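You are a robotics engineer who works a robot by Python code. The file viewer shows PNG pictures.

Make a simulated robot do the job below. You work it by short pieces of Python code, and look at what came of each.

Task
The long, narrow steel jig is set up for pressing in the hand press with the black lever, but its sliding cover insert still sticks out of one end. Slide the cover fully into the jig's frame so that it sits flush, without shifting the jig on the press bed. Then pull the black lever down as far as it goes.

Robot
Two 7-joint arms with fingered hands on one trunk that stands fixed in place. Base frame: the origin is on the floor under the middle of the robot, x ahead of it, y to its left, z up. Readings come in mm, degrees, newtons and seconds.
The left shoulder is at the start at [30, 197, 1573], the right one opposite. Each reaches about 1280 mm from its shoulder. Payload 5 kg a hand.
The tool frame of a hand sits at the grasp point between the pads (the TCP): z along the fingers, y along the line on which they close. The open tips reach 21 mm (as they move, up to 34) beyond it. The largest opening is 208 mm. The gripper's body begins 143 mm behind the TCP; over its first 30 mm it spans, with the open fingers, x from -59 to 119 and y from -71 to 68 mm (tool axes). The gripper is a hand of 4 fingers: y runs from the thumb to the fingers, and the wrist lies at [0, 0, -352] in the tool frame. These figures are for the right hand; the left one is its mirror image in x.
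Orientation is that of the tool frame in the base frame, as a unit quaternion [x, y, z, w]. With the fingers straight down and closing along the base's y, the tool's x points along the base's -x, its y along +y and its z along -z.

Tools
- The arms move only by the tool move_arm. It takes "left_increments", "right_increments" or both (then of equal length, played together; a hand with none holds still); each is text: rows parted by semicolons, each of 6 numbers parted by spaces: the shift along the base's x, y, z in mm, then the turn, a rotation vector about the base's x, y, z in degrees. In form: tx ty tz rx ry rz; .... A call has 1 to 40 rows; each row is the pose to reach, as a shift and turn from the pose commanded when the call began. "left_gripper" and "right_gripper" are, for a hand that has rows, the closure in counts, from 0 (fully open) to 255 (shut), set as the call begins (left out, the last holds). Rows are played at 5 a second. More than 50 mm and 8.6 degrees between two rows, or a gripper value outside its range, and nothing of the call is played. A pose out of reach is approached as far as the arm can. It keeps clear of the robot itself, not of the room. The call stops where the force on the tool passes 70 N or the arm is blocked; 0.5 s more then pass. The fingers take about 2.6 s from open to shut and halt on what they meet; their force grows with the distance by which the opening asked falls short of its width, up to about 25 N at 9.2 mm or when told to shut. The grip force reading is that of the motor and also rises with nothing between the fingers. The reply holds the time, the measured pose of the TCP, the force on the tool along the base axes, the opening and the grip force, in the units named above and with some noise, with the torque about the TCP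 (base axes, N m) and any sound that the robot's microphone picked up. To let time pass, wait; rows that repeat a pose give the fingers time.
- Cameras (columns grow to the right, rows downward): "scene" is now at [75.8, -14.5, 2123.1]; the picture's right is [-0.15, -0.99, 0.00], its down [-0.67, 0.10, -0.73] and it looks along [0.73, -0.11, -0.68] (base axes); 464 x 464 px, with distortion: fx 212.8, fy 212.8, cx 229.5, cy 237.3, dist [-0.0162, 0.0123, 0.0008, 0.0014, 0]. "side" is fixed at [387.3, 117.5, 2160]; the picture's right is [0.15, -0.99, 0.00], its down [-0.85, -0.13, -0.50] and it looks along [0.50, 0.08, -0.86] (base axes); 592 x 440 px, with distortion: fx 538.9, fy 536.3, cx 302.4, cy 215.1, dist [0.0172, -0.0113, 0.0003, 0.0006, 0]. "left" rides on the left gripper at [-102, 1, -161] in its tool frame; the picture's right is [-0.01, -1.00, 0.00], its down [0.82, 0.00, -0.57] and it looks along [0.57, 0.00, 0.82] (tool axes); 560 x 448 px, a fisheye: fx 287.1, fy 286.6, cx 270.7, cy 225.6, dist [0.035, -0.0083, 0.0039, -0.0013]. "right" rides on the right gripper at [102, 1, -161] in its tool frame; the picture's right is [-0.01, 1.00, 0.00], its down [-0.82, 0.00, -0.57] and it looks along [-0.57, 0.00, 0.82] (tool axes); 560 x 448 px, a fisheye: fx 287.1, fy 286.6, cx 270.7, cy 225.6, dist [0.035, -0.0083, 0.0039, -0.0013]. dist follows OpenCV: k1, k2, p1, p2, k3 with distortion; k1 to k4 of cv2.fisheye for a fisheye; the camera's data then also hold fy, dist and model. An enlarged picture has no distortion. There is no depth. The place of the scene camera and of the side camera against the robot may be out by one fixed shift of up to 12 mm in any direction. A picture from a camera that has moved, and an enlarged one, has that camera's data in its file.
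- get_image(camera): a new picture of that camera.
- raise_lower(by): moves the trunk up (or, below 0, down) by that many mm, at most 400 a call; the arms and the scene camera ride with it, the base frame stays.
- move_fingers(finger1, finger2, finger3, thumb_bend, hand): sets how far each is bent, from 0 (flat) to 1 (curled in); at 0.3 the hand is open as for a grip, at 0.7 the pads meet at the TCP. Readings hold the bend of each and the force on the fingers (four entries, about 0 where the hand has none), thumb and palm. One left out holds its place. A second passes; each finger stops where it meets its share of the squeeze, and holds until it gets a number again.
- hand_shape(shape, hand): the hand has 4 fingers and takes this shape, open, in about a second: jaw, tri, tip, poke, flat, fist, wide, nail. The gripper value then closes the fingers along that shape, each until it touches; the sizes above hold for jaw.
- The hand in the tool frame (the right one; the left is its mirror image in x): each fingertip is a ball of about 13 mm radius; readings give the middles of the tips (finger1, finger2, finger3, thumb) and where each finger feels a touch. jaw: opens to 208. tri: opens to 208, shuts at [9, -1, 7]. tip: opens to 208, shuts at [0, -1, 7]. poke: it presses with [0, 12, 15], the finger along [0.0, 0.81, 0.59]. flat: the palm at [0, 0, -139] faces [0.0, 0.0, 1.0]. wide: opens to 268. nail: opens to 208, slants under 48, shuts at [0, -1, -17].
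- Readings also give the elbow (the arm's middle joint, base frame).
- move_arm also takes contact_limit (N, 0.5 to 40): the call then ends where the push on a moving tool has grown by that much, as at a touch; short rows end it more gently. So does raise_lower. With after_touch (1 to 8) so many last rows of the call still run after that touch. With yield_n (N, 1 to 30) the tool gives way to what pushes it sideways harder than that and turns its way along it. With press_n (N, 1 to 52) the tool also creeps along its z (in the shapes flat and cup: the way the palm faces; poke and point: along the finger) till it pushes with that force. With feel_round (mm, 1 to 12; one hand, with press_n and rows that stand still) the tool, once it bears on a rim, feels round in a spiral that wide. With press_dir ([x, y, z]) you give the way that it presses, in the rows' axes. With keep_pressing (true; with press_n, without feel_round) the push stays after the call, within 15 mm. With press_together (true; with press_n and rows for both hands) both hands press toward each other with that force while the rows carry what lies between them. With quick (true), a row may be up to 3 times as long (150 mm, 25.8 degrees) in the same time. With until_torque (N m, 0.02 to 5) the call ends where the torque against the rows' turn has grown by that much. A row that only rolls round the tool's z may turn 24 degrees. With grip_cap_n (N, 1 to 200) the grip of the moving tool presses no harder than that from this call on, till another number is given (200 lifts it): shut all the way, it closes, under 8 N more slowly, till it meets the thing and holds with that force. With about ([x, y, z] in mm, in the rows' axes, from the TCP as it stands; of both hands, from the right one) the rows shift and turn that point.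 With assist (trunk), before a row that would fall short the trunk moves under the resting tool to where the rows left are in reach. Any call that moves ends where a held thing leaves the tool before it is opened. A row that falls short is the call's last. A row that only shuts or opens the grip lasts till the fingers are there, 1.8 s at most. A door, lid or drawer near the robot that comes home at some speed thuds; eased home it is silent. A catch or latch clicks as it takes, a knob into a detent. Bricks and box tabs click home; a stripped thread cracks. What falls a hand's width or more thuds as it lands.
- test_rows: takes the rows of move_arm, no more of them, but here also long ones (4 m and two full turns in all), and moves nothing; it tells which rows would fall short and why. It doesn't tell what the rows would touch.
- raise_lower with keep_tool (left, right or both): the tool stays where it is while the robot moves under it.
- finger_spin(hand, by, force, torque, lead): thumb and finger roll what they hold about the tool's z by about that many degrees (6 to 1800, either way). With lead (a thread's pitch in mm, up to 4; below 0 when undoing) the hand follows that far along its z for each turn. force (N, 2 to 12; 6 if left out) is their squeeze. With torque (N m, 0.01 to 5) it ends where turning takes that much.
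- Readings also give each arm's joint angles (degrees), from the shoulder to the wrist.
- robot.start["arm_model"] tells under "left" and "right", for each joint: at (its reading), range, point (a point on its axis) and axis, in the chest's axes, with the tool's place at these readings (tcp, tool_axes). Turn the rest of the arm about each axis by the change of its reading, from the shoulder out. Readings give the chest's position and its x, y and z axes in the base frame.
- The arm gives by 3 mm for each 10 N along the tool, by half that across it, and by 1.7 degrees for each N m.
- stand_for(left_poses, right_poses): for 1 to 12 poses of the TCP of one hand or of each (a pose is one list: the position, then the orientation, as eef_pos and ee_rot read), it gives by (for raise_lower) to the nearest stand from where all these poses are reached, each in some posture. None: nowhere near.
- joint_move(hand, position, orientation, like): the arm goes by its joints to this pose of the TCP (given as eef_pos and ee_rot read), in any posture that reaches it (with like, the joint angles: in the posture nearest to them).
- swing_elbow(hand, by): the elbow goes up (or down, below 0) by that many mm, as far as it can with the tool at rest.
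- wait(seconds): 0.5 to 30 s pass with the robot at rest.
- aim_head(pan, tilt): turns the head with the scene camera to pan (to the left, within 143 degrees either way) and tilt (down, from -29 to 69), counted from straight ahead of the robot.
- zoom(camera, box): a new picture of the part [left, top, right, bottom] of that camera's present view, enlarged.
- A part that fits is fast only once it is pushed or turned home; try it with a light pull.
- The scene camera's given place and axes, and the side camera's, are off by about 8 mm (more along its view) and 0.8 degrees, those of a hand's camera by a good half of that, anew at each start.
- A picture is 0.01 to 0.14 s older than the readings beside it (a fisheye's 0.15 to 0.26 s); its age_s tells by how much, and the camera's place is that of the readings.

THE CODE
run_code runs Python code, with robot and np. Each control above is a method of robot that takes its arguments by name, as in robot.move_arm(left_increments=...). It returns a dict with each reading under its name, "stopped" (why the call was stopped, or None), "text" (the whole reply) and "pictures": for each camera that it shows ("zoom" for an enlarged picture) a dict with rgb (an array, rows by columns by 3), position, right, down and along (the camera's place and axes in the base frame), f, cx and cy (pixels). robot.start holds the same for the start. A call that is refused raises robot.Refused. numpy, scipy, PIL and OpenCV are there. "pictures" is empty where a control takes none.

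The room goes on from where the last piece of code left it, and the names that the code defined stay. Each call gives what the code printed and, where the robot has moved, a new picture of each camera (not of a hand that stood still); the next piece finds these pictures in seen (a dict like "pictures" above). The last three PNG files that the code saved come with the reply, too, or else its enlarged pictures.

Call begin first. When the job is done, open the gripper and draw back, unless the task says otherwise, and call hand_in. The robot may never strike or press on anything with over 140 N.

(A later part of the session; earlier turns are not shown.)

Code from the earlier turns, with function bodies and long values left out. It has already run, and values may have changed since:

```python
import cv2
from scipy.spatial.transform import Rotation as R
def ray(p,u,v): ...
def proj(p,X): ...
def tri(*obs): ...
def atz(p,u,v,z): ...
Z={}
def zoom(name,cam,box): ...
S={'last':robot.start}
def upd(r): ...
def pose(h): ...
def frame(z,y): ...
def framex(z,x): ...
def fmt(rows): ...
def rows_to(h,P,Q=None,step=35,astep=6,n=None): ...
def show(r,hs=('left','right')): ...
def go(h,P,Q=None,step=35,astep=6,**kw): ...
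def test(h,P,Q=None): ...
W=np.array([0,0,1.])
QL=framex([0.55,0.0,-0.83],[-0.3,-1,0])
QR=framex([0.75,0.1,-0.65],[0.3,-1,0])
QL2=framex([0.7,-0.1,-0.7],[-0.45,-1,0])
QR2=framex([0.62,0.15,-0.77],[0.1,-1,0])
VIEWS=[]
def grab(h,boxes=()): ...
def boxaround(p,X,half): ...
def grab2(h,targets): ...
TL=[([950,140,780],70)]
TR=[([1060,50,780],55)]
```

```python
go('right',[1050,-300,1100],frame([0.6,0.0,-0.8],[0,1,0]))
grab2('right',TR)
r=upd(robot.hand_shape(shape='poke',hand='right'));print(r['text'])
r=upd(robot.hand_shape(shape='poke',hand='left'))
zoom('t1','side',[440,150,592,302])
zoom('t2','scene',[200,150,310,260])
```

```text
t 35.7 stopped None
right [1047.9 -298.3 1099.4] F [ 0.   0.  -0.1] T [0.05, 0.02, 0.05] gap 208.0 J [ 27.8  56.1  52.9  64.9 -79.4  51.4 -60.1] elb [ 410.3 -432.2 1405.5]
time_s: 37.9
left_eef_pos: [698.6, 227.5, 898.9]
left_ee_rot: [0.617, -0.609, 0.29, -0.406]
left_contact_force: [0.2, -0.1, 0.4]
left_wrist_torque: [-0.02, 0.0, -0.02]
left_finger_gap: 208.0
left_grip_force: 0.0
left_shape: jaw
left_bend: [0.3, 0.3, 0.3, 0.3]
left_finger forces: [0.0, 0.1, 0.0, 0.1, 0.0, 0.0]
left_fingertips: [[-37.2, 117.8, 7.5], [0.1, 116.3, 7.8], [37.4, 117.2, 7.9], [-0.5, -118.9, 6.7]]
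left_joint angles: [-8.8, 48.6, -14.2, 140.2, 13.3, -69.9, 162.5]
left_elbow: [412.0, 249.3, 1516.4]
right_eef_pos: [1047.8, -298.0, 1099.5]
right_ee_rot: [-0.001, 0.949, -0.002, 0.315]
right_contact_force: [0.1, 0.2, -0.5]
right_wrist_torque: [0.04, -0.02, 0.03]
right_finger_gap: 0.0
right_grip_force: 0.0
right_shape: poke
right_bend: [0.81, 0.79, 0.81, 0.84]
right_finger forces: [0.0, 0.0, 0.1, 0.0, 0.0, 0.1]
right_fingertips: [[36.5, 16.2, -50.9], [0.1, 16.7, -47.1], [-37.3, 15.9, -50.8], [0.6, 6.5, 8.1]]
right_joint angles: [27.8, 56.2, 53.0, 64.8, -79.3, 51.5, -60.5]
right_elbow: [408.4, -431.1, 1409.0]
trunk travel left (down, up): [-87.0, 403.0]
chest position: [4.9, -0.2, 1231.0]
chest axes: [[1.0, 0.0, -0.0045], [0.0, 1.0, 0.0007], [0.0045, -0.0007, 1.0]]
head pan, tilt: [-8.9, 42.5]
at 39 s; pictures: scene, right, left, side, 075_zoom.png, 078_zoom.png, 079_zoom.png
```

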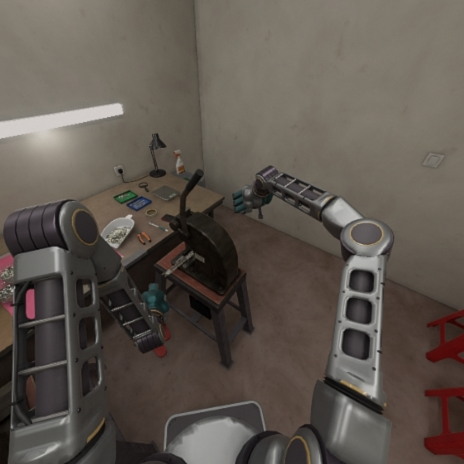

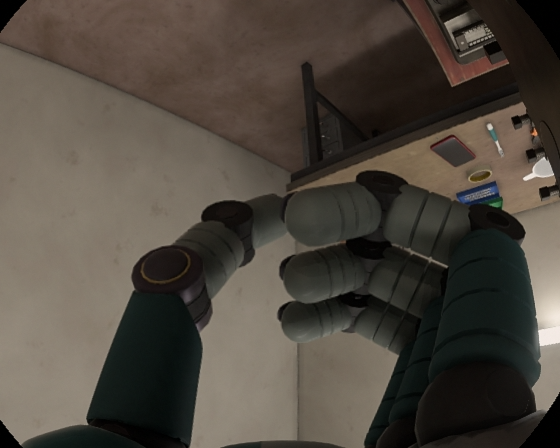

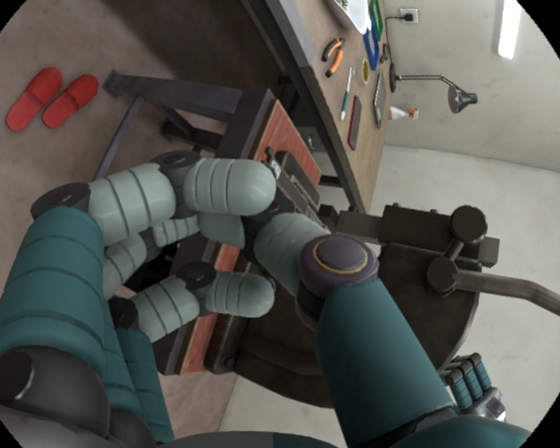

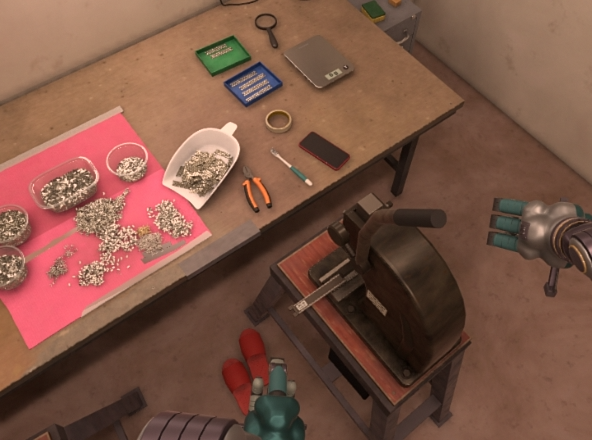

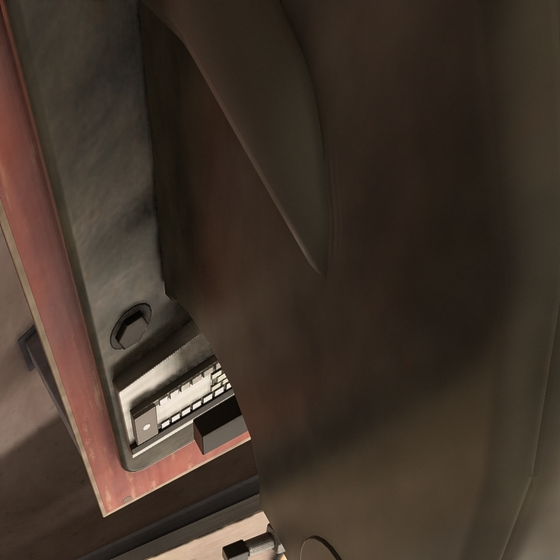

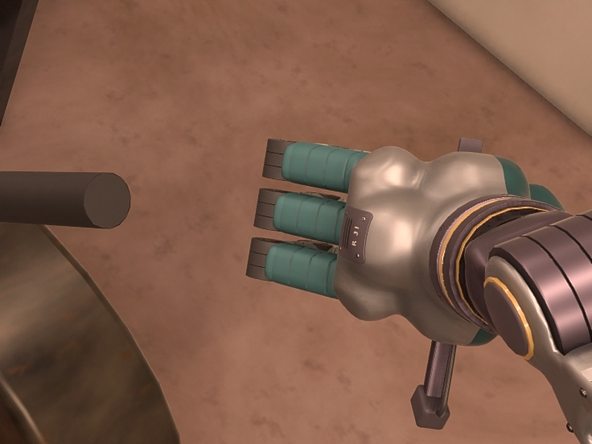

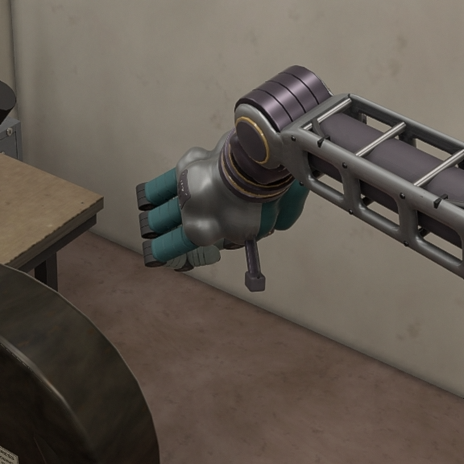

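```python
r=upd(robot.wait(seconds=1));print(r['left_bend'],r['left_fingertips'],r['left_finger forces'])
from scipy.optimize import least_squares
Q0=R.from_quat(robot.start['right_ee_rot'])
OBS=[] # (pic, cam, Q, name, u, v)
def add(p,cam,Q,**pts):
    for k,(u,v) in pts.items(): OBS.append((p,cam,Q,k,u,v))
add(Z['l1'],'left',QL,a=(77,218),b=(124,235),c=(110,268),d=(63,251),nf=(238,212),nb=(176,360),ff=(460,305),sc=(486,117),tc=(517,115))
add(Z['l4'],'left',QL2,a=(94,227),b=(144,237),c=(135,286),d=(81,278),nf=(254,156),nb=(195,379),ff=(480,208),fb=(429,376))
add(Z['l3'],'left',QL2,sc=(506,89),tc=(523,86))
v=VIEWS[2];add(v['zs'][0],'left',v['Q'],a=(144,216),b=(191,242),c=(172,267),d=(125,243),nf=(331,229),nb=(241,349))
v=VIEWS[3];add(v['zs'][0],'left',v['Q'],a=(206,148),b=(238,196),c=(210,221),d=(176,176),nf=(331,235),nb=(205,362),fb=(358,527),sc=(528,265),tc=(549,280))
v=VIEWS[4];add(v['zs'][0],'left',v['Q'],a=(205,162),b=(234,201),c=(220,238),d=(190,201),nf=(281,222),nb=(224,394),fb=(358,505),pin=(397,442),sc=(373,203),tc=(388,214))
add(Z['r2'],'right',Q0,d=(368,146),a=(385,168),b=(341,202),c=(323,180),nf=(245,320),nb=(150,223))
add(Z['r3'],'right',QR,ff=(105,102),pin=(184,149))
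add(Z['r4'],'right',QR2,sc=(177,137),tc=(158,116))
add(Z['r5'],'right',QR2,ff=(76,104),fb=(378,91),pin=(212,187))
v=VIEWS[5];add(v['zs'][0],'right',v['Q'],ff=(130,125),fb=(316,115),pin=(213,175))
v=VIEWS[6];add(v['zs'][0],'right',v['Q'],ff=(85,263),fb=(216,160),pin=(162,254))
v=VIEWS[7];add(v['zs'][0],'right',v['Q'],pin=(146,427),tc=(104,516))
add(Z['s2'],'side',R.identity(),a=(145,291),b=(182,265),c=(199,288),d=(162,315),nf=(259,189),nb=(331,279))
CAMS=['left','right','side']
CAL={c:np.zeros(6) for c in CAMS}
def corr(p,cam,Q,cal=None):
    c=(cal or CAL)[cam]
    dR=R.from_rotvec(Q.apply(c[3:]),degrees=True)
    q=dict(p);q['position']=np.array(p['position'])+Q.apply(c[:3])
    for k in('right','down','along'): q[k]=dR.apply(p[k])
    return q
def BA(OBS,verbose=True):
    names=sorted({o[3] for o in OBS})
    X0=np.array([tri(*[(o[0],o[4],o[5]) for o in OBS if o[3]==n])[0] for n in names])
    rays=[ray(o[0],o[4],o[5]) for o in OBS]
    Oo=np.array([r[0] for r in rays]);D=np.array([r[1] for r in rays])
    Qs=R.concatenate([o[2] for o in OBS]);ci=np.array([CAMS.index(o[1]) for o in OBS]);pi=np.array([names.index(o[3]) for o in OBS])
    def res(x):
        c=x[:18].reshape(3,6);X=x[18:].reshape(-1,3)
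        o=Oo+Qs.apply(c[ci,:3]);d=R.from_rotvec(Qs.apply(c[ci,3:]),degrees=True).apply(D)
        e=X[pi]-o;e=e/np.linalg.norm(e,axis=1)[:,None]
        return np.r_[((e-d)/0.002).ravel(),(c/np.array([[4,4,4,.45,.45,.45]]*2+[[10,10,10,.8,.8,.8]])).ravel()]
    s=least_squares(res,np.r_[np.zeros(18),X0.ravel()],loss='soft_l1')
    c=s.x[:18].reshape(3,6);X=s.x[18:].reshape(-1,3)
    e=np.linalg.norm(res(s.x)[:3*len(OBS)].reshape(-1,3),axis=1)
    if verbose:
        print(np.round(c,2).tolist());print('rms',np.sqrt((e**2).mean()))
        for o,ee in zip(OBS,e):
            if ee>2: print('bad',o[1],o[3],o[4:],ee)
    sd=np.sqrt(np.diag(np.linalg.inv(s.jac.T@s.jac)))
    print('sd',sd[:18],sd[18:21])
    return {k:c[i] for i,k in enumerate(CAMS)},dict(zip(names,X))
CAL,PT=BA(OBS)
for k,v in PT.items(): print(k,v)
```

```text
[0.81, 0.81, 0.81, 0.34] [[-37.1, 17.6, -53.1], [-0.5, 17.6, -53.7], [37.5, 18.0, -52.5], [-0.2, -0.3, 6.5]] [0.0, 0.1, 0.1, 0.0, 0.1, 0.1]
[[5.53, -3.09, 8.52, 0.07, -0.3, 0.31], [1.87, -0.86, -0.91, -0.17, 0.81, -0.12], [-2.56, -0.73, 1.54, -0.2, 0.04, 0.55]]
rms 1.0756348536008666
bad left sc (506, 89) 4.512737861927254
bad left tc (523, 86) 3.333424875208615
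bad right ff (76, 104) 2.157008312554508
bad side nf (259, 189) 2.9701620302930123
sd [1.8 1.8 2.8 0.2 0.2 0.3 1.9 1.3 2.4 0.1 0.1 0.2 9.4 9.1 9.9 0.5 0.4 0.9] [1.2 1.2 1.4]
a [887.8 212.9 790.2]
b [907.1 193.3 789.9]
c [895.8 182.2 790.2]
d [876.6 201.7 790.1]
fb [1067.2  -34.3  769.6]
ff [1124.9   26.5  770.2]
nb [925.4 101.2 769.6]
nf [983.3 162.  769.2]
pin [1086.4    3.4  786.2]
sc [1213.  104.  719.]
tc [1240.    91.4  719.5]
at 40 s; pictures: scene, side
```

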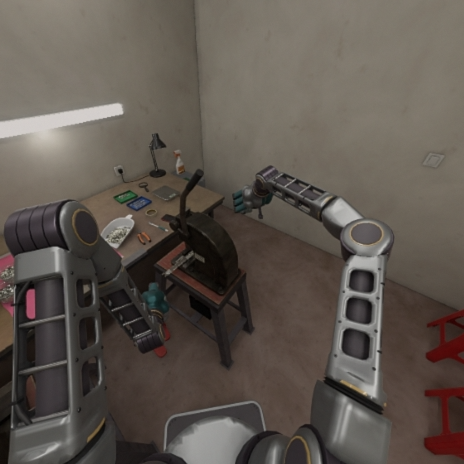

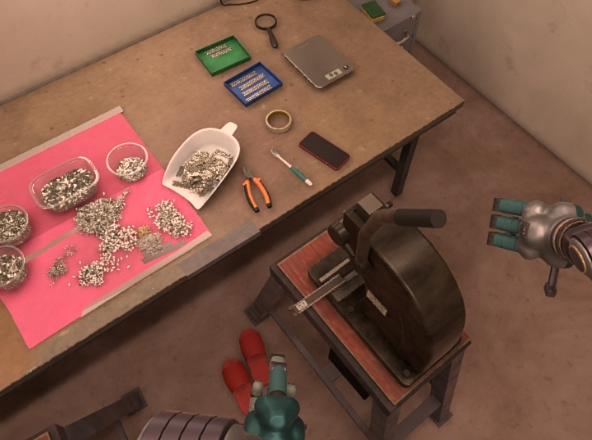

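```python
O=(PT['nf']+PT['nb']+PT['ff']+PT['fb'])/4
V=(PT['nf']+PT['nb']-PT['ff']-PT['fb']);V[2]=0;V/=np.linalg.norm(V);U=np.cross(V,W)
M=np.stack([U,V,W],1);print(O,np.round(U,4).tolist(),np.round(V,4).tolist())
def toP(X): return (np.array(X)-O)@M
def toB(x): return O+M@np.array(x,float)
def dB(x): return M@np.array(x,float)
for k,v in PT.items(): print(k,toP(v))
C={'l1':corr(Z['l1'],'left',QL),'l2':corr(Z['l2'],'left',QL),'l3':corr(Z['l3'],'left',QL2),'l4':corr(Z['l4'],'left',QL2),'l5':corr(Z['l5'],'left',QL2),
 'r1':corr(Z['r1'],'right',Q0),'r2':corr(Z['r2'],'right',Q0),'r3':corr(Z['r3'],'right',QR),'r4':corr(Z['r4'],'right',QR2),'r5':corr(Z['r5'],'right',QR2)}
for k in('s1','s2','s3'): C[k]=corr(Z[k],'side',R.identity())
for i,v in enumerate(VIEWS): C['v%d'%i]=corr(v['zs'][0],v['h'],v['Q']);C['p%d'%i]=corr(v['pic'],v['h'],v['Q'])
def T(name,**k):
    X,e=tri(*[(C[c],*uv) for c,uv in k.items()]);print(name,toP(X),'base',X,'err',e);return X
T('prong front outer top',l4=(68,193),v3=(203,98),v4=(196,112))
T('prong front inner top',l4=(60,227),v3=(183,119),v4=(184,140))
T('prong back outer top',l4=(38,302),v3=(137,155),v4=(163,197))
T('prong back outer bottom',l4=(19,293),v4=(150,184),v3=(131,149))
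T('cap back top',l4=(72,304),v3=(163,182),v4=(183,210))
T('cap front top',l4=(98,200),v3=(219,128),v4=(215,133))
T('punch near back low',l4=(380,339),v3=(346,404),v4=(372,371),v2=(356,381))
T('punch near back top',l4=(440,363),v3=(379,432),v4=(418,382),v2=(371,408))
T('punch far front low',r5=(147,374),r3=(137,238),v5=(176,290))
T('ram near back',l4=(483,388),v4=(441,431),v3=(395,487))
T('block far front top',r5=(143,155),r3=(146,127),v5=(170,156))
T('block far back top',r5=(258,155),r3=(217,132),v5=(244,157))
T('block near back top',r5=(285,215),r3=(225,168),v5=(260,193))
T('block near front top',r5=(172,214),r3=(155,163),v5=(188,192))
T('cover tip back',l4=(334,315),v3=(319,389),v2=(356,354))
T('cover tip front',l4=(349,262),v3=(352,357),v2=(381,325))
T('fence near front top',l4=(265,203),v3=(320,263))
T('lever end',s3=(474,124),r1=(352,484))
```

```text
[1025.2   63.8  769.6] [0.6909, 0.7229, -0.0] [-0.7229, 0.6909, 0.0]
a [ 12.8 202.3  20.5]
b [ 12.  174.8  20.3]
c [ -3.9 175.4  20.5]
d [ -3.  202.6  20.5]
fb [-41.9 -98.1  -0.1]
ff [ 41.9 -97.9   0.6]
nb [-42.   98.   -0.1]
nf [42.  98.1 -0.4]
pin [ -1.4 -86.   16.5]
sc [ 158.8 -108.   -50.6]
tc [ 168.3 -136.2  -50.1]
prong front outer top [ 21.7 221.5  23.4] base [880.1 232.6 793.1] err [0.7 0.9 0.6]
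prong front inner top [ 11.6 219.6  21.6] base [874.5 223.9 791.2] err [1.  0.8 0.4]
prong back outer top [-10.5 221.7  22.1] base [857.6 209.4 791.8] err [1.3 1.7 1. ]
prong back outer bottom [ -9.3 224.6  18.1] base [856.4 212.3 787.8] err [0.4 0.5 0.6]
cap back top [ -9.5 208.1  23.7] base [868.2 200.8 793.3] err [0.9 0.4 1. ]
cap front top [ 20.8 208.4  24.6] base [888.9 222.9 794.3] err [0.4 0.7 0.3]
punch near back low [-9.8 62.2 48.5] base [973.4  99.7 818.1] err [0.1 0.7 1.1 1. ]
punch near back top [-10.5  61.6  71.1] base [973.4  98.8 840.7] err [1.  0.6 1.3 0.3]
punch far front low [ 13.3 -58.2  46.5] base [1076.5   33.2  816.2] err [0.9 0.5 0.9]
ram near back [-20.1  22.8  73.9] base [994.8  65.1 843.5] err [0.4 0.6 0.8]
block far front top [ 16.8 -91.9  12.5] base [1103.2   12.5  782.1] err [1.5 0.5 1.5]
block far back top [-16.5 -92.1  13.7] base [1080.3  -11.7  783.3] err [1.2 0.1 1.1]
block near back top [-14.2 -75.4  12.8] base [1069.9    1.5  782.4] err [1.1 0.4 1.1]
block near front top [ 19.1 -74.1  11.3] base [1092.    26.4  780.9] err [1.4 0.6 1.5]
cover tip back [-10.3  45.4  18.2] base [985.2  87.8 787.8] err [1.2 1.1 0.4]
cover tip front [11.7 45.3 18.5] base [1000.5  103.6  788.1] err [0.3 0.3 0.2]
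fence near front top [ 27.2 101.2  10.4] base [970.9 153.4 780. ] err [0.3 0.3]
lever end [-198.2   76.3  656.9] base [ 833.1  -26.8 1426.5] err [1.6 1.6]
at 40 s; pictures: none, as the robot has not moved
```

```python
zoom('l6','left',[340,150,560,370]);C['l6']=corr(Z['l6'],'left',pose('left')[1])
zoom('s4','side',[350,280,410,325])
robot.aim_head(pan=0,tilt=40)
p=robot.get_image(camera='scene')['pictures']['scene']
zoom('c3','scene',boxaround(p,[950,60,1080],65))
```

```text
at 42 s; pictures: scene, side, 083_zoom.png, 084_zoom.png, 087_zoom.png
```

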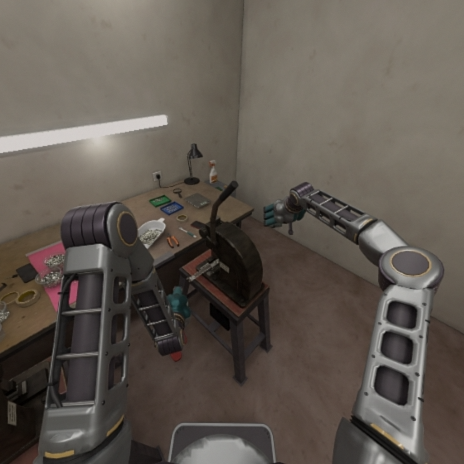

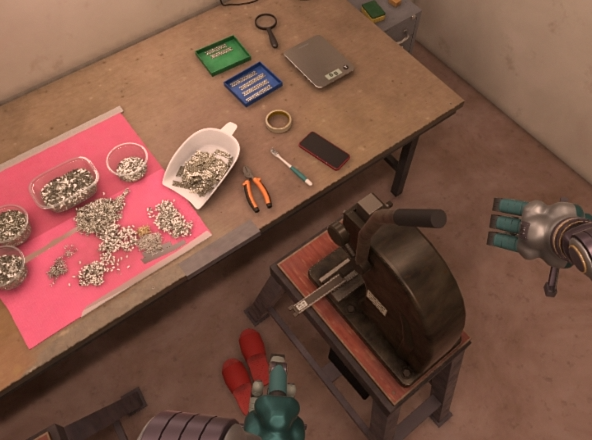

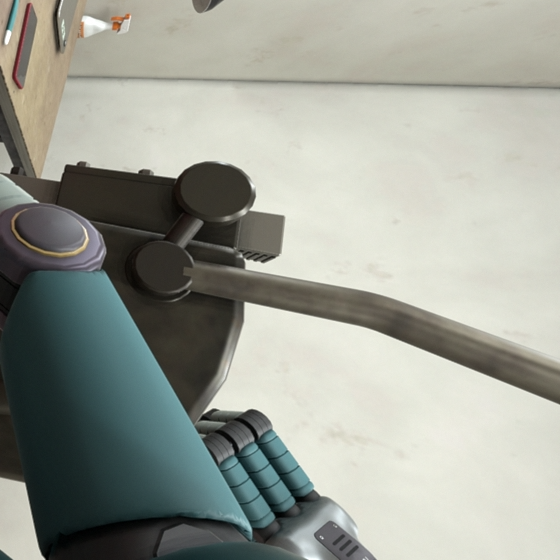

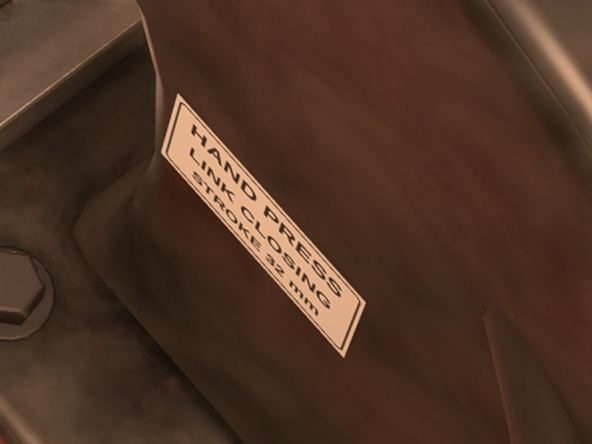

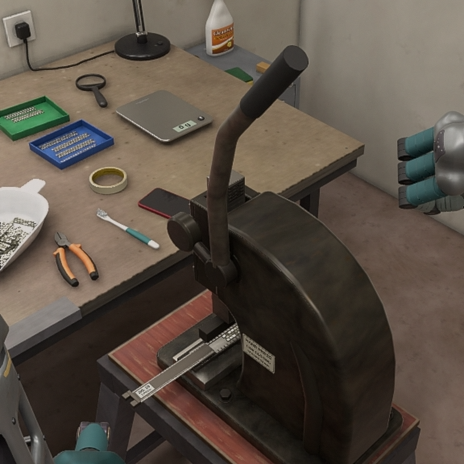

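```python
r=upd(robot.hand_shape(shape='jaw',hand='right'))
go('right',[1130,-230,960],QR2)
r=upd(robot.move_fingers(finger1=1,finger2=1,finger3=1,hand='left'));r=upd(robot.wait(seconds=1))
print(r['left_bend'],r['left_fingertips'],r['left_finger forces'])
T('body back right low',v5=(480,200),v7=(165,295)) if False else None
Xh=T('hub face',l6=(158,272),l2=(211,306))
Xc=T('cw face',l6=(213,191),l2=(258,267))
```

```text
t 46.3 stopped None
right [1128.6 -229.5  959.5] F [ 0.1  0.  -1.1] T [0.0, -0.03, -0.03] gap 207.8 J [  23.7   75.8   58.3   45.8  -80.4   45.  -168.1] elb [ 473.7 -373.6 1269.1]
[0.9, 0.88, 0.9, 0.34] [[-36.9, -14.1, -54.0], [-0.3, -11.9, -49.5], [37.9, -15.3, -53.2], [-0.5, -1.8, 6.3]] [0.1, 0.0, 0.0, 0.0, 0.0, 0.0]
hub face [-74.7  86.3 259.1] base [ 911.2   69.5 1028.8] err [0.2 0.2]
cw face [  9.   84.  290.9] base [ 970.7  128.4 1060.5] err [1.6 1.6]
at 49 s; pictures: scene, right, left, side
```

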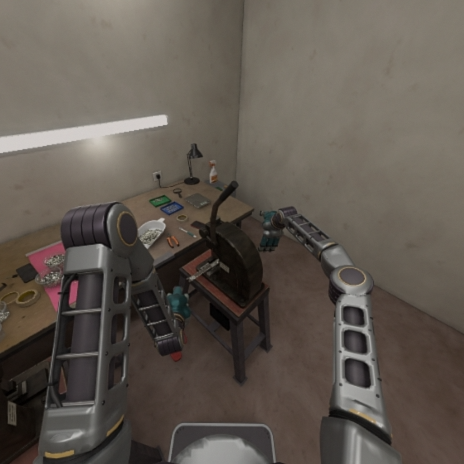

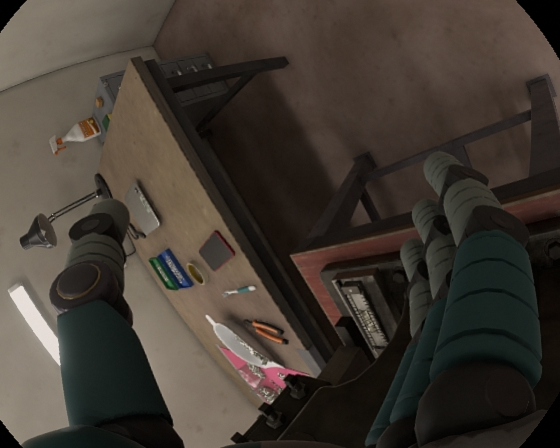

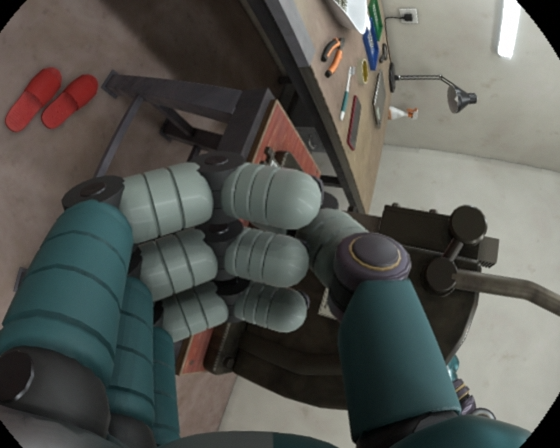

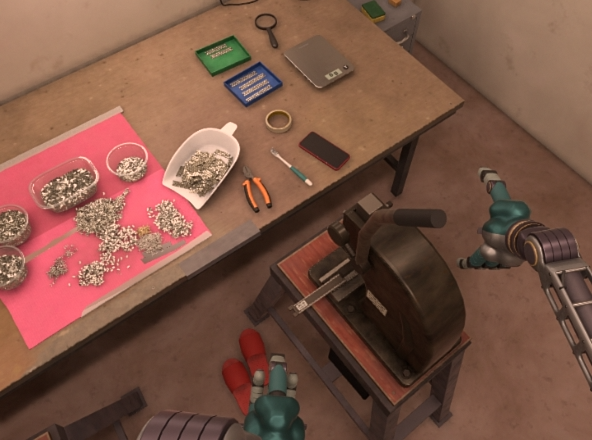

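```python
r=upd(robot.hand_shape(shape='poke',hand='left'))
QP=frame(dB([0,-0.766,-0.643]),dB([0,-0.643,0.766]))
TIP=np.array([-0.3,-0.8,6.5])
def tipP(h='left',i=3):
    p,q=pose(h);return toP(p+q.apply(S['last'][h+'_fingertips'][i]))
def tcp_for(x,Q=None):
    Q=Q or QP;return toB(x)-Q.apply(TIP)
print((QP*pose('left')[1].inv()).as_rotvec(degrees=True))
Qm=frame([0.7,-0.2,-0.68],[0,1,0])
test('left',[720,340,950],Qm)
print(robot.stand_for(left_poses=[list(np.r_[tcp_for([5,v,19]),QP.as_quat()]) for v in(290,234,119)])['text'])
go('left',[720,340,950],Qm)
Qm=frame([0.7,-0.2,-0.68],[0.68,0,0.7])
test('left',[740,340,930],Qm)
go('left',[740,340,930],Qm)
test('left',tcp_for([7,290,19]),QP)
```

```text
[-126.    37.1   88.5]
every row is in reach
left fingertips at the last pose, as now bent (base frame): [[711.0, 369.0, 1011.0], [686.0, 370.0, 984.0], [660.0, 369.0, 958.0], [724.0, 339.0, 947.0]]
by: 0.0
t 53.5 stopped None
left [719.9 340.3 951.2] F [ 0.   0.2 -0.1] T [0.02, -0.03, -0.04] gap 0.0 J [ -5.3  31.2 -37.4 126.8 -59.1 -35.8 123.1] elb [ 308.   332.  1602.9]
every row is in reach
left fingertips at the last pose, as now bent (base frame): [[710.0, 316.0, 983.0], [716.0, 352.0, 978.0], [720.0, 388.0, 972.0], [745.0, 340.0, 925.0]]
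t 57.2 stopped None
left [740.8 340.5 928.2] F [-0.2  0.6 -0.9] T [0.03, -0.14, 0.0] gap 0.0 J [-18.6  45.2 -55.7 124.  -58.4 -49.4  43.6] elb [ 379.4  231.  1562.3]
every row is in reach
left fingertips at the last pose, as now bent (base frame): [[770.0, 267.0, 842.0], [796.0, 293.0, 842.0], [821.0, 321.0, 842.0], [820.0, 270.0, 791.0]]
at 57 s; pictures: scene, left, side
```

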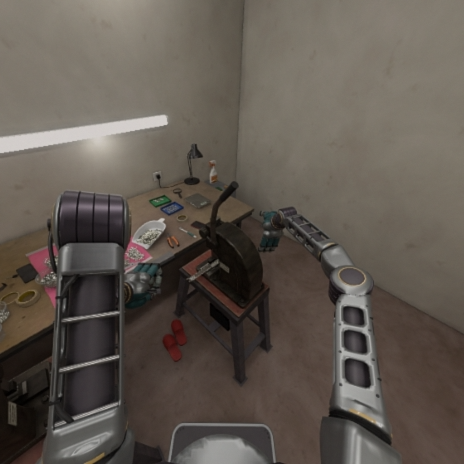

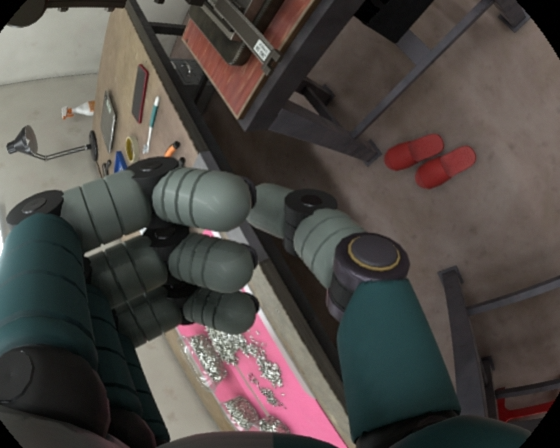

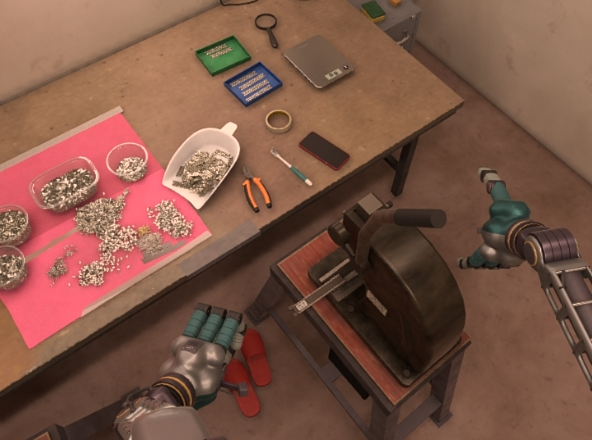

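```python
go('left',tcp_for([-25,290,10]),QP)
def cz(name,h,X,half):
    r=upd(robot.wait(seconds=0.6))
    p=robot.get_image(camera=h)['pictures'][h]
    Q=pose(h)[1] if h in('left','right') else R.identity()
    pc=corr(p,h,Q) if h in CAL else p
    zoom(name,h,boxaround(pc,toB(X),half));C[name]=corr(Z[name],h,Q) if h in CAL else Z[name];return C[name]
print(tipP())
```

```text
t 59.4 stopped None
left [793.6 249.2 783.6] F [0.  0.3 0.3] T [0.0, 0.04, -0.01] gap 0.0 J [ -6.4  66.2 -47.9 101.4 -70.1 -64.4  28.4] elb [ 478.8  236.7 1399.4]
[-25.7 291.2  10.3]
at 59 s; pictures: scene, left, side
```

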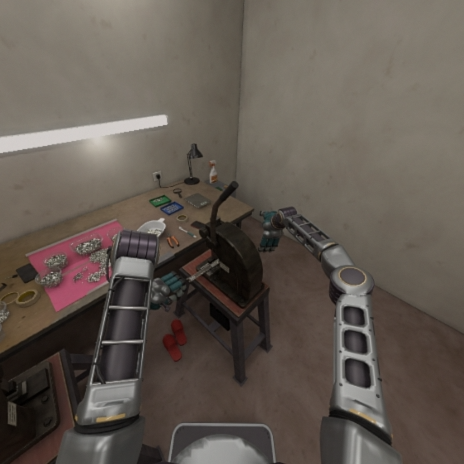

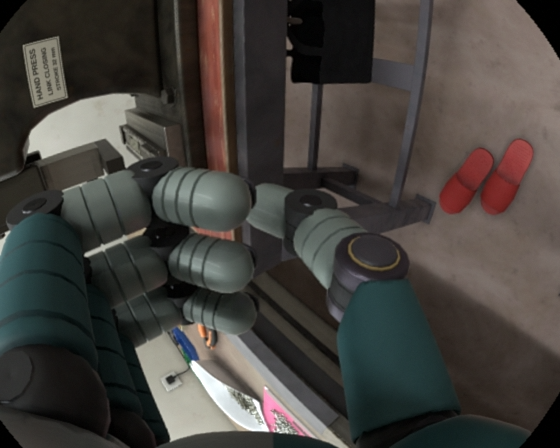

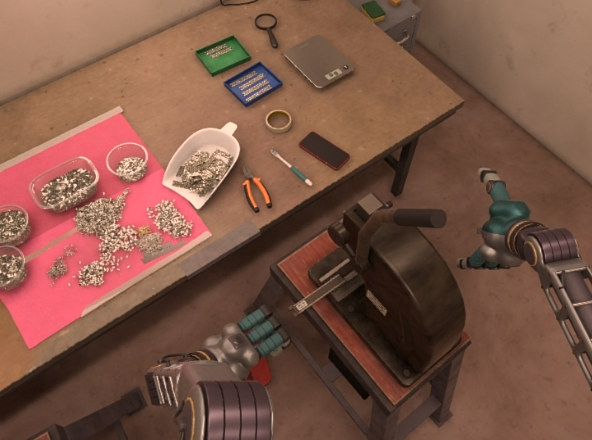

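```python
go('left',tcp_for([55,285,15]),QP)
cz('l7','left',[5,215,19],45)
cz('l8','left',[0,80,10],35)
p=corr(robot.get_image(camera='left')['pictures']['left'],'left',pose('left')[1])
P,Q=pose('left');print(proj(p,[P+Q.apply(t) for t in S['last']['left_fingertips']]))
cz('l9','left',tipP(),60)
print(proj(C['l9'],[P+Q.apply(t) for t in S['last']['left_fingertips']]),C['l9']['f'],[np.linalg.norm(P+Q.apply(t)-p['position']) for t in S['last']['left_fingertips']])
```

```text
t 60.6 stopped None
left [854.4 305.3 790.7] F [-0.4  0.4  0.1] T [0.03, -0.06, 0.01] gap 0.0 J [ -1.1  68.9 -48.9  87.5 -75.8 -65.2  37.9] elb [ 488.4  269.6 1367.4]
[[217.3 206.2]
 [224.7 270.9]
 [234.3 318.1]
 [264.7 208.7]]
[[ 69.  275.6]
 [101.6 571.2]
 [141.9 796.5]
 [284.9 287.7]] 1292.2 [np.float64(116.18372574199579), np.float64(138.17302987572663), np.float64(166.54986062082233), np.float64(184.00933168262014)]
at 62 s; pictures: scene, left, side, 107_zoom.png, 110_zoom.png, 114_zoom.png
```

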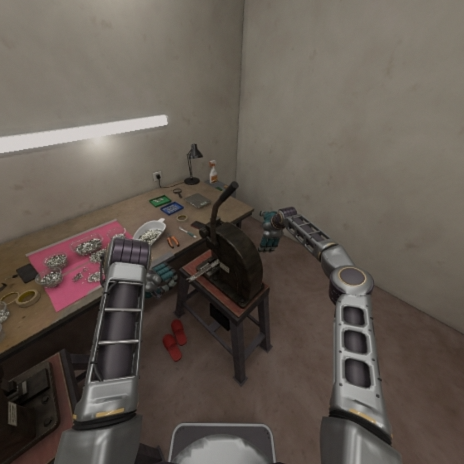

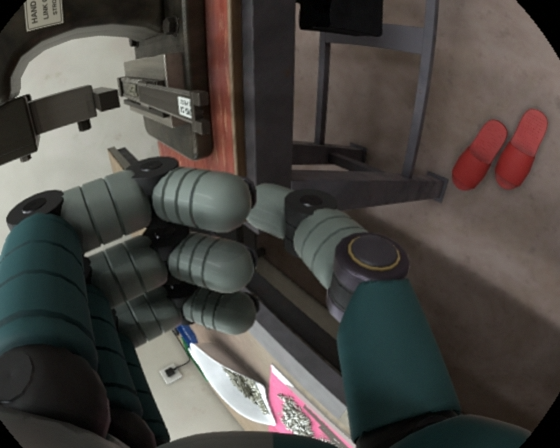

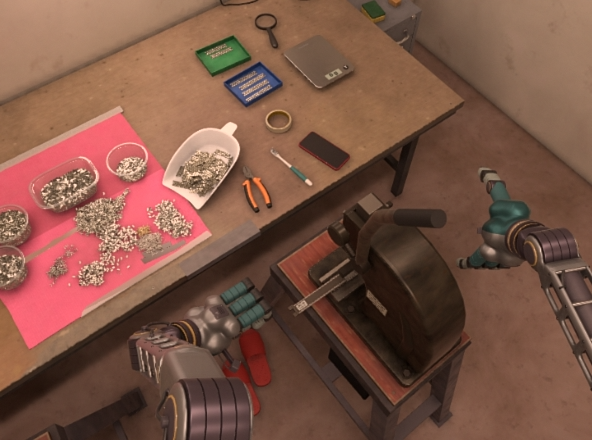

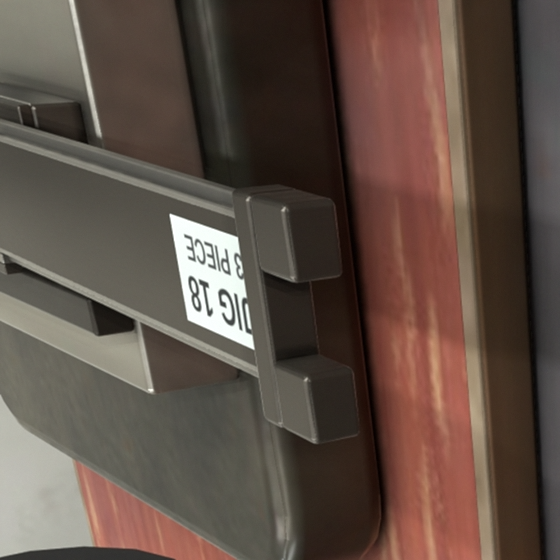

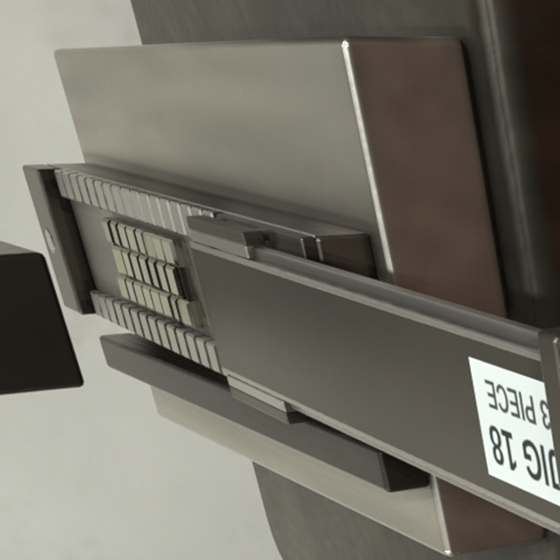

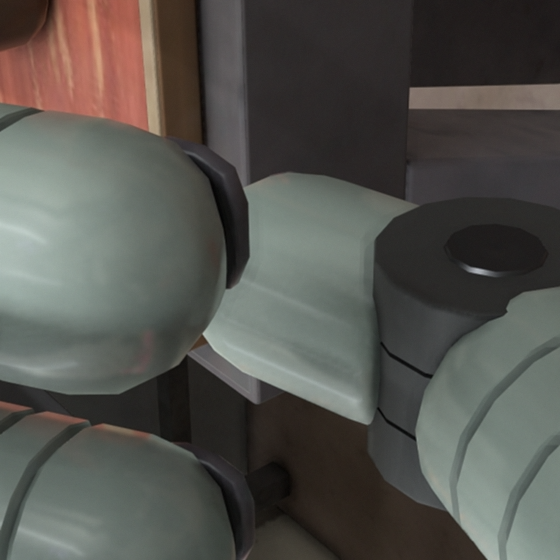

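```python
Ql7=pose('left')[1]
add(Z['l7'],'left',Ql7,c=(169,214),b=(187,320),nf=(150,391))
add(Z['l8'],'left',Ql7,nb=(345,44),nf=(448,552),fb=(56,50),pin=(50,240))
OBS=[o for o in OBS if not(o[0] is Z['l3']) and not (o[1]=='side' and o[3]=='nf')]
CAL2,PT2=BA(OBS)
for k,v in PT2.items(): print(k,toP(v))
def onplane(c,u,v,ax,val):
    o,d=ray(C[c] if isinstance(c,str) else c,u,v);o=toP(o);d=d@M;return o+d*(val-o[ax])/d[ax]
for nm,uv in dict(bk_out_top=(287,204),bk_out_bot=(334,199),bk_in_top=(297,281),bk_in_bot=(342,275),fr_in_top=(309,378),fr_in_bot=(352,368),fr_out_top=(317,443),fr_out_bot=(359,434)).items():
    print(nm,onplane('l7',*uv,1,222))
T('prong back outer top',l7=(287,204),v3=(137,155),l4=(38,302))
T('prong front inner top',l7=(309,378),l4=(60,227),v3=(183,119))
T('prong front outer top',l7=(317,443),l4=(68,193),v3=(203,98))
T('frame near back top',l8=(368,234),v4=(259,314),l5=(152,333)) 
T('block far back top',l8=(23,166),r5=(258,155),v5=(244,157))
T('block near back top',l8=(37,168),r5=(285,215),v5=(260,193))
T('block near front top',l8=(83,313),r5=(172,214),v5=(188,192))
```

```text
[[5.35, -3.7, 6.54, 0.05, -0.34, 0.34], [1.82, -1.06, -0.3, -0.18, 0.79, -0.13], [-1.42, -0.0, 0.62, -0.13, 0.11, 0.19]]
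rms 0.7695834241841704
bad right ff (76, 104) 2.314467555922165
sd [1.2 0.8 2.4 0.1 0.1 0.2 1.7 1.2 2.3 0.1 0.1 0.2 9.2 9.  9.8 0.4 0.4 0.7] [1.  0.7 1.2]
a [ 12.6 202.4  21.2]
b [ 11.8 174.7  20.9]
c [ -4.1 175.2  20.9]
d [ -3.4 202.6  21.1]
fb [-42.1 -98.8   0.4]
ff [ 41.6 -98.5   1.1]
nb [-42.1  97.9   0.5]
nf [41.5 98.1  0.7]
pin [ -2.1 -86.7  17.2]
sc [ 159.2 -108.1  -51.1]
tc [ 168.8 -136.4  -50.8]
bk_out_top [-10.4 222.   23.4]
bk_out_bot [-10.4 222.   16.5]
bk_in_top [ -1.  222.   23.5]
bk_in_bot [ -1.  222.   16.7]
fr_in_top [ 11.6 222.   23.8]
fr_in_bot [ 11.3 222.   16.9]
fr_out_top [ 20.5 222.   24. ]
fr_out_bot [ 20.5 222.   17.1]
prong back outer top [-10.2 224.3  24.6] base [856.  211.4 794.2] err [0.5 1.1 1.3]
prong front inner top [ 11.7 221.4  23.6] base [873.3 225.3 793.2] err [0.1 0.8 0.7]
prong front outer top [ 21.5 221.9  23.9] base [879.6 232.7 793.5] err [0.9 0.7 0.9]
frame near back top [-11.1 109.1  11.6] base [938.7 131.2 781.2] err [5.4 4.2 5.8]
block far back top [-18.  -93.5  15.7] base [1080.4  -13.8  785.4] err [0.6 1.4 0.9]
block near back top [-17.6 -78.4  16.3] base [1069.7   -3.   786. ] err [0.2 1.  1.2]
block near front top [ 13.8 -78.4  16.2] base [1091.4   19.7  785.8] err [0.3 1.3 1.6]
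at 62 s; pictures: none, as the robot has not moved
```

```python
CAL=CAL2
def ax(v): return np.array([5.2+0.0234*(v-222),v,20.3])
go('left',tcp_for(ax(280)),QP)
go('left',tcp_for(ax(245)),QP,step=10)
print(tipP())
cz('ref','right',[0,-30,15],45)
cz('refs','side',[0,150,15],50)
r=upd(robot.wait(seconds=1));show(r,('left',));print(tipP())
go('left',tcp_for(ax(228.5)),QP,step=2,contact_limit=5)
r=upd(robot.wait(seconds=1));show(r,('left',));print(tipP(),r['left_finger forces'],np.array(r['left_contact_force'])@M)
cz('now','right',[0,-30,15],45)
cz('nows','side',[0,150,15],50)
```

```text
t 63.3 stopped None
left [823.9 266.  791.5] F [ 0.3  0.  -0.5] T [-0.05, 0.01, 0.0] gap 0.0 J [ -5.2  66.6 -48.2  96.7 -71.7 -64.   31.8] elb [ 481.4  244.7 1389.8]
t 64.6 stopped None
left [850.8 240.2 797.7] F [ 0.2 -0.1  1. ] T [-0.01, -0.01, -0.02] gap 0.0 J [ -7.   67.6 -47.8  93.4 -72.4 -62.3  36. ] elb [ 484.4  229.9 1389.2]
[  7.3 243.7  24.5]
t 66.8 stopped None
left [851.1 240.1 797.6] F [0.6 0.6 1. ] T [0.02, 0.0, 0.0] gap 0.0 J [ -6.9  67.6 -47.7  93.4 -72.3 -62.3  35.9] elb [ 484.9  229.5 1387.1]
[  7.4 243.4  24.4]
t 69.5 stopped None
left [859.7 227.6 795.4] F [0.6 1.  0.1] T [0.02, -0.02, 0.0] gap 0.0 J [ -7.3  68.1 -47.   92.6 -71.8 -61.3  36.5] elb [ 482.3  223.  1382.8]
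t 70.5 stopped None
left [859.8 227.6 795.4] F [-0.6  0.8 -1.3] T [0.02, 0.02, 0.0] gap 0.0 J [ -7.3  68.1 -47.   92.5 -71.9 -61.3  36.5] elb [ 484.3  222.2 1384.5]
[  4.4 228.4  22.2] [0.1, 0.1, 0.0, 0.0, 0.2, 0.0] [ 0.2  1.  -1.3]
at 72 s; pictures: scene, left, side, 123_zoom.png, 129_zoom.png, 132_zoom.png
```

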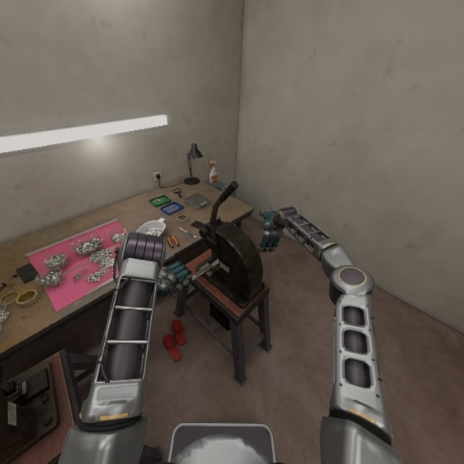

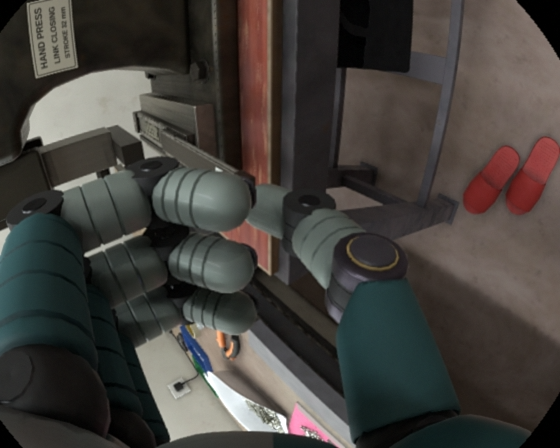

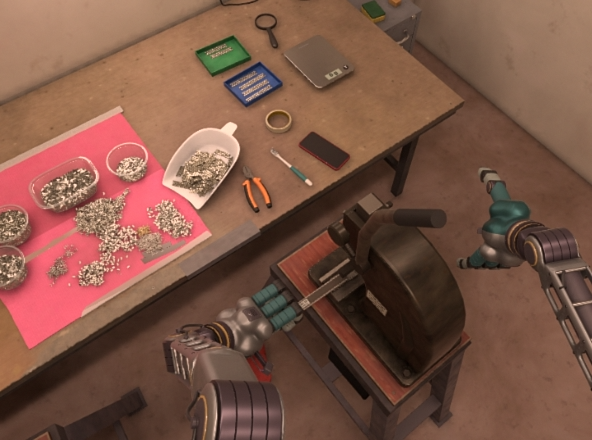

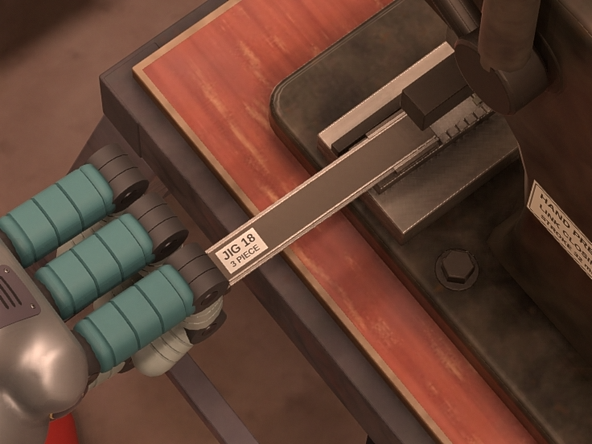

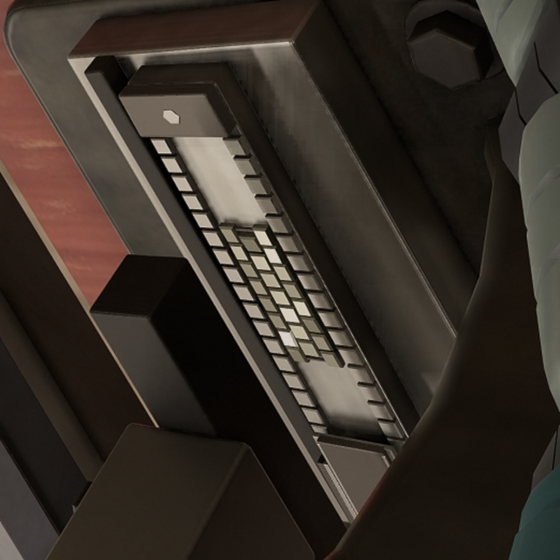

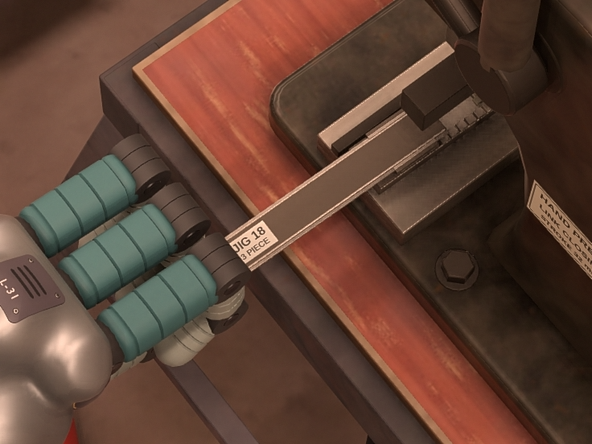

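```python
def gray(p): return cv2.cvtColor(np.ascontiguousarray(p['rgb']),cv2.COLOR_RGB2GRAY).astype(np.float32)
def track(a,b,u,v,h=22,s=30):
    A=gray(a);B=gray(b);t=A[v-h:v+h,u-h:u+h];y0=max(0,v-h-s);x0=max(0,u-h-s)
    m=cv2.matchTemplate(B[y0:v+h+s,x0:u+h+s],t,cv2.TM_CCOEFF_NORMED);_,mx,_,(x,y)=cv2.minMaxLoc(m)
    def sub(a,b,c): return 0.5*(a-c)/(a-2*b+c)
    dx=sub(*m[y,x-1:x+2]) if 0<x<m.shape[1]-1 else 0;dy=sub(*m[y-1:y+2,x]) if 0<y<m.shape[0]-1 else 0
    return np.array([x0+x+dx+h-u,y0+y+dy+h-v]),mx
def jigshift(name='now'):
    a,ma=track(Z['ref'],Z[name],171,116);b,mb=track(Z['ref'],Z[name],292,42);c,mc=track(Z['ref'],Z[name],75,58)
    d=a-(b+c)/2
    print('jig shift mm',np.round(onplane('ref',171+d[0],116+d[1],2,16.5)-onplane('ref',171,116,2,16.5),2).tolist(),'match',round(ma,2),round(mb,2),round(mc,2))
jigshift()
AX=dB([-0.0234,-1,0]);AX/=np.linalg.norm(AX)
def push(dist,step=2.5,extra=(0,0,0),limit=3):
    n=int(np.ceil(abs(dist)/step));e=dB(extra)
    rows=[np.r_[(AX*dist+e)*k/n,0,0,0] for k in range(1,n+1)]
    r=upd(robot.move_arm(left_increments=fmt(rows),contact_limit=limit))
    st=r['stopped'];r=upd(robot.wait(seconds=1))
    print('stopped',st,'tip',tipP(),'axis',ax(tipP()[1]),'F',np.array(r['left_contact_force'])@M,r['left_finger forces'])
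    return st
for d,e in((25,(0,0,-1)),(30,(0,0,0))):
    st=push(d,extra=e)
    cz('now','right',[0,-30,15],45);jigshift()
    if st: break
cz('nows','side',[0,150,15],50)
```

```text
jig shift mm [0.02, -0.07, 0.0] match 0.98 0.99 0.99
stopped None tip [  2.6 203.   21.6] axis [  4.8 203.   20.3] F [-0.  -0.4  0.2] [0.0, 0.0, 0.0, 0.0, 0.2, 0.1]
jig shift mm [0.05, -0.05, 0.0] match 0.97 0.99 0.99
stopped None tip [  2.8 174.   21.4] axis [  4.1 174.   20.3] F [ 0.4  0.3 -0.2] [0.0, 0.0, 0.0, 0.0, 0.2, 0.1]
jig shift mm [0.05, -0.06, 0.0] match 0.97 0.99 0.99
at 81 s; pictures: scene, left, side, 138_zoom.png, 143_zoom.png, 146_zoom.png
```

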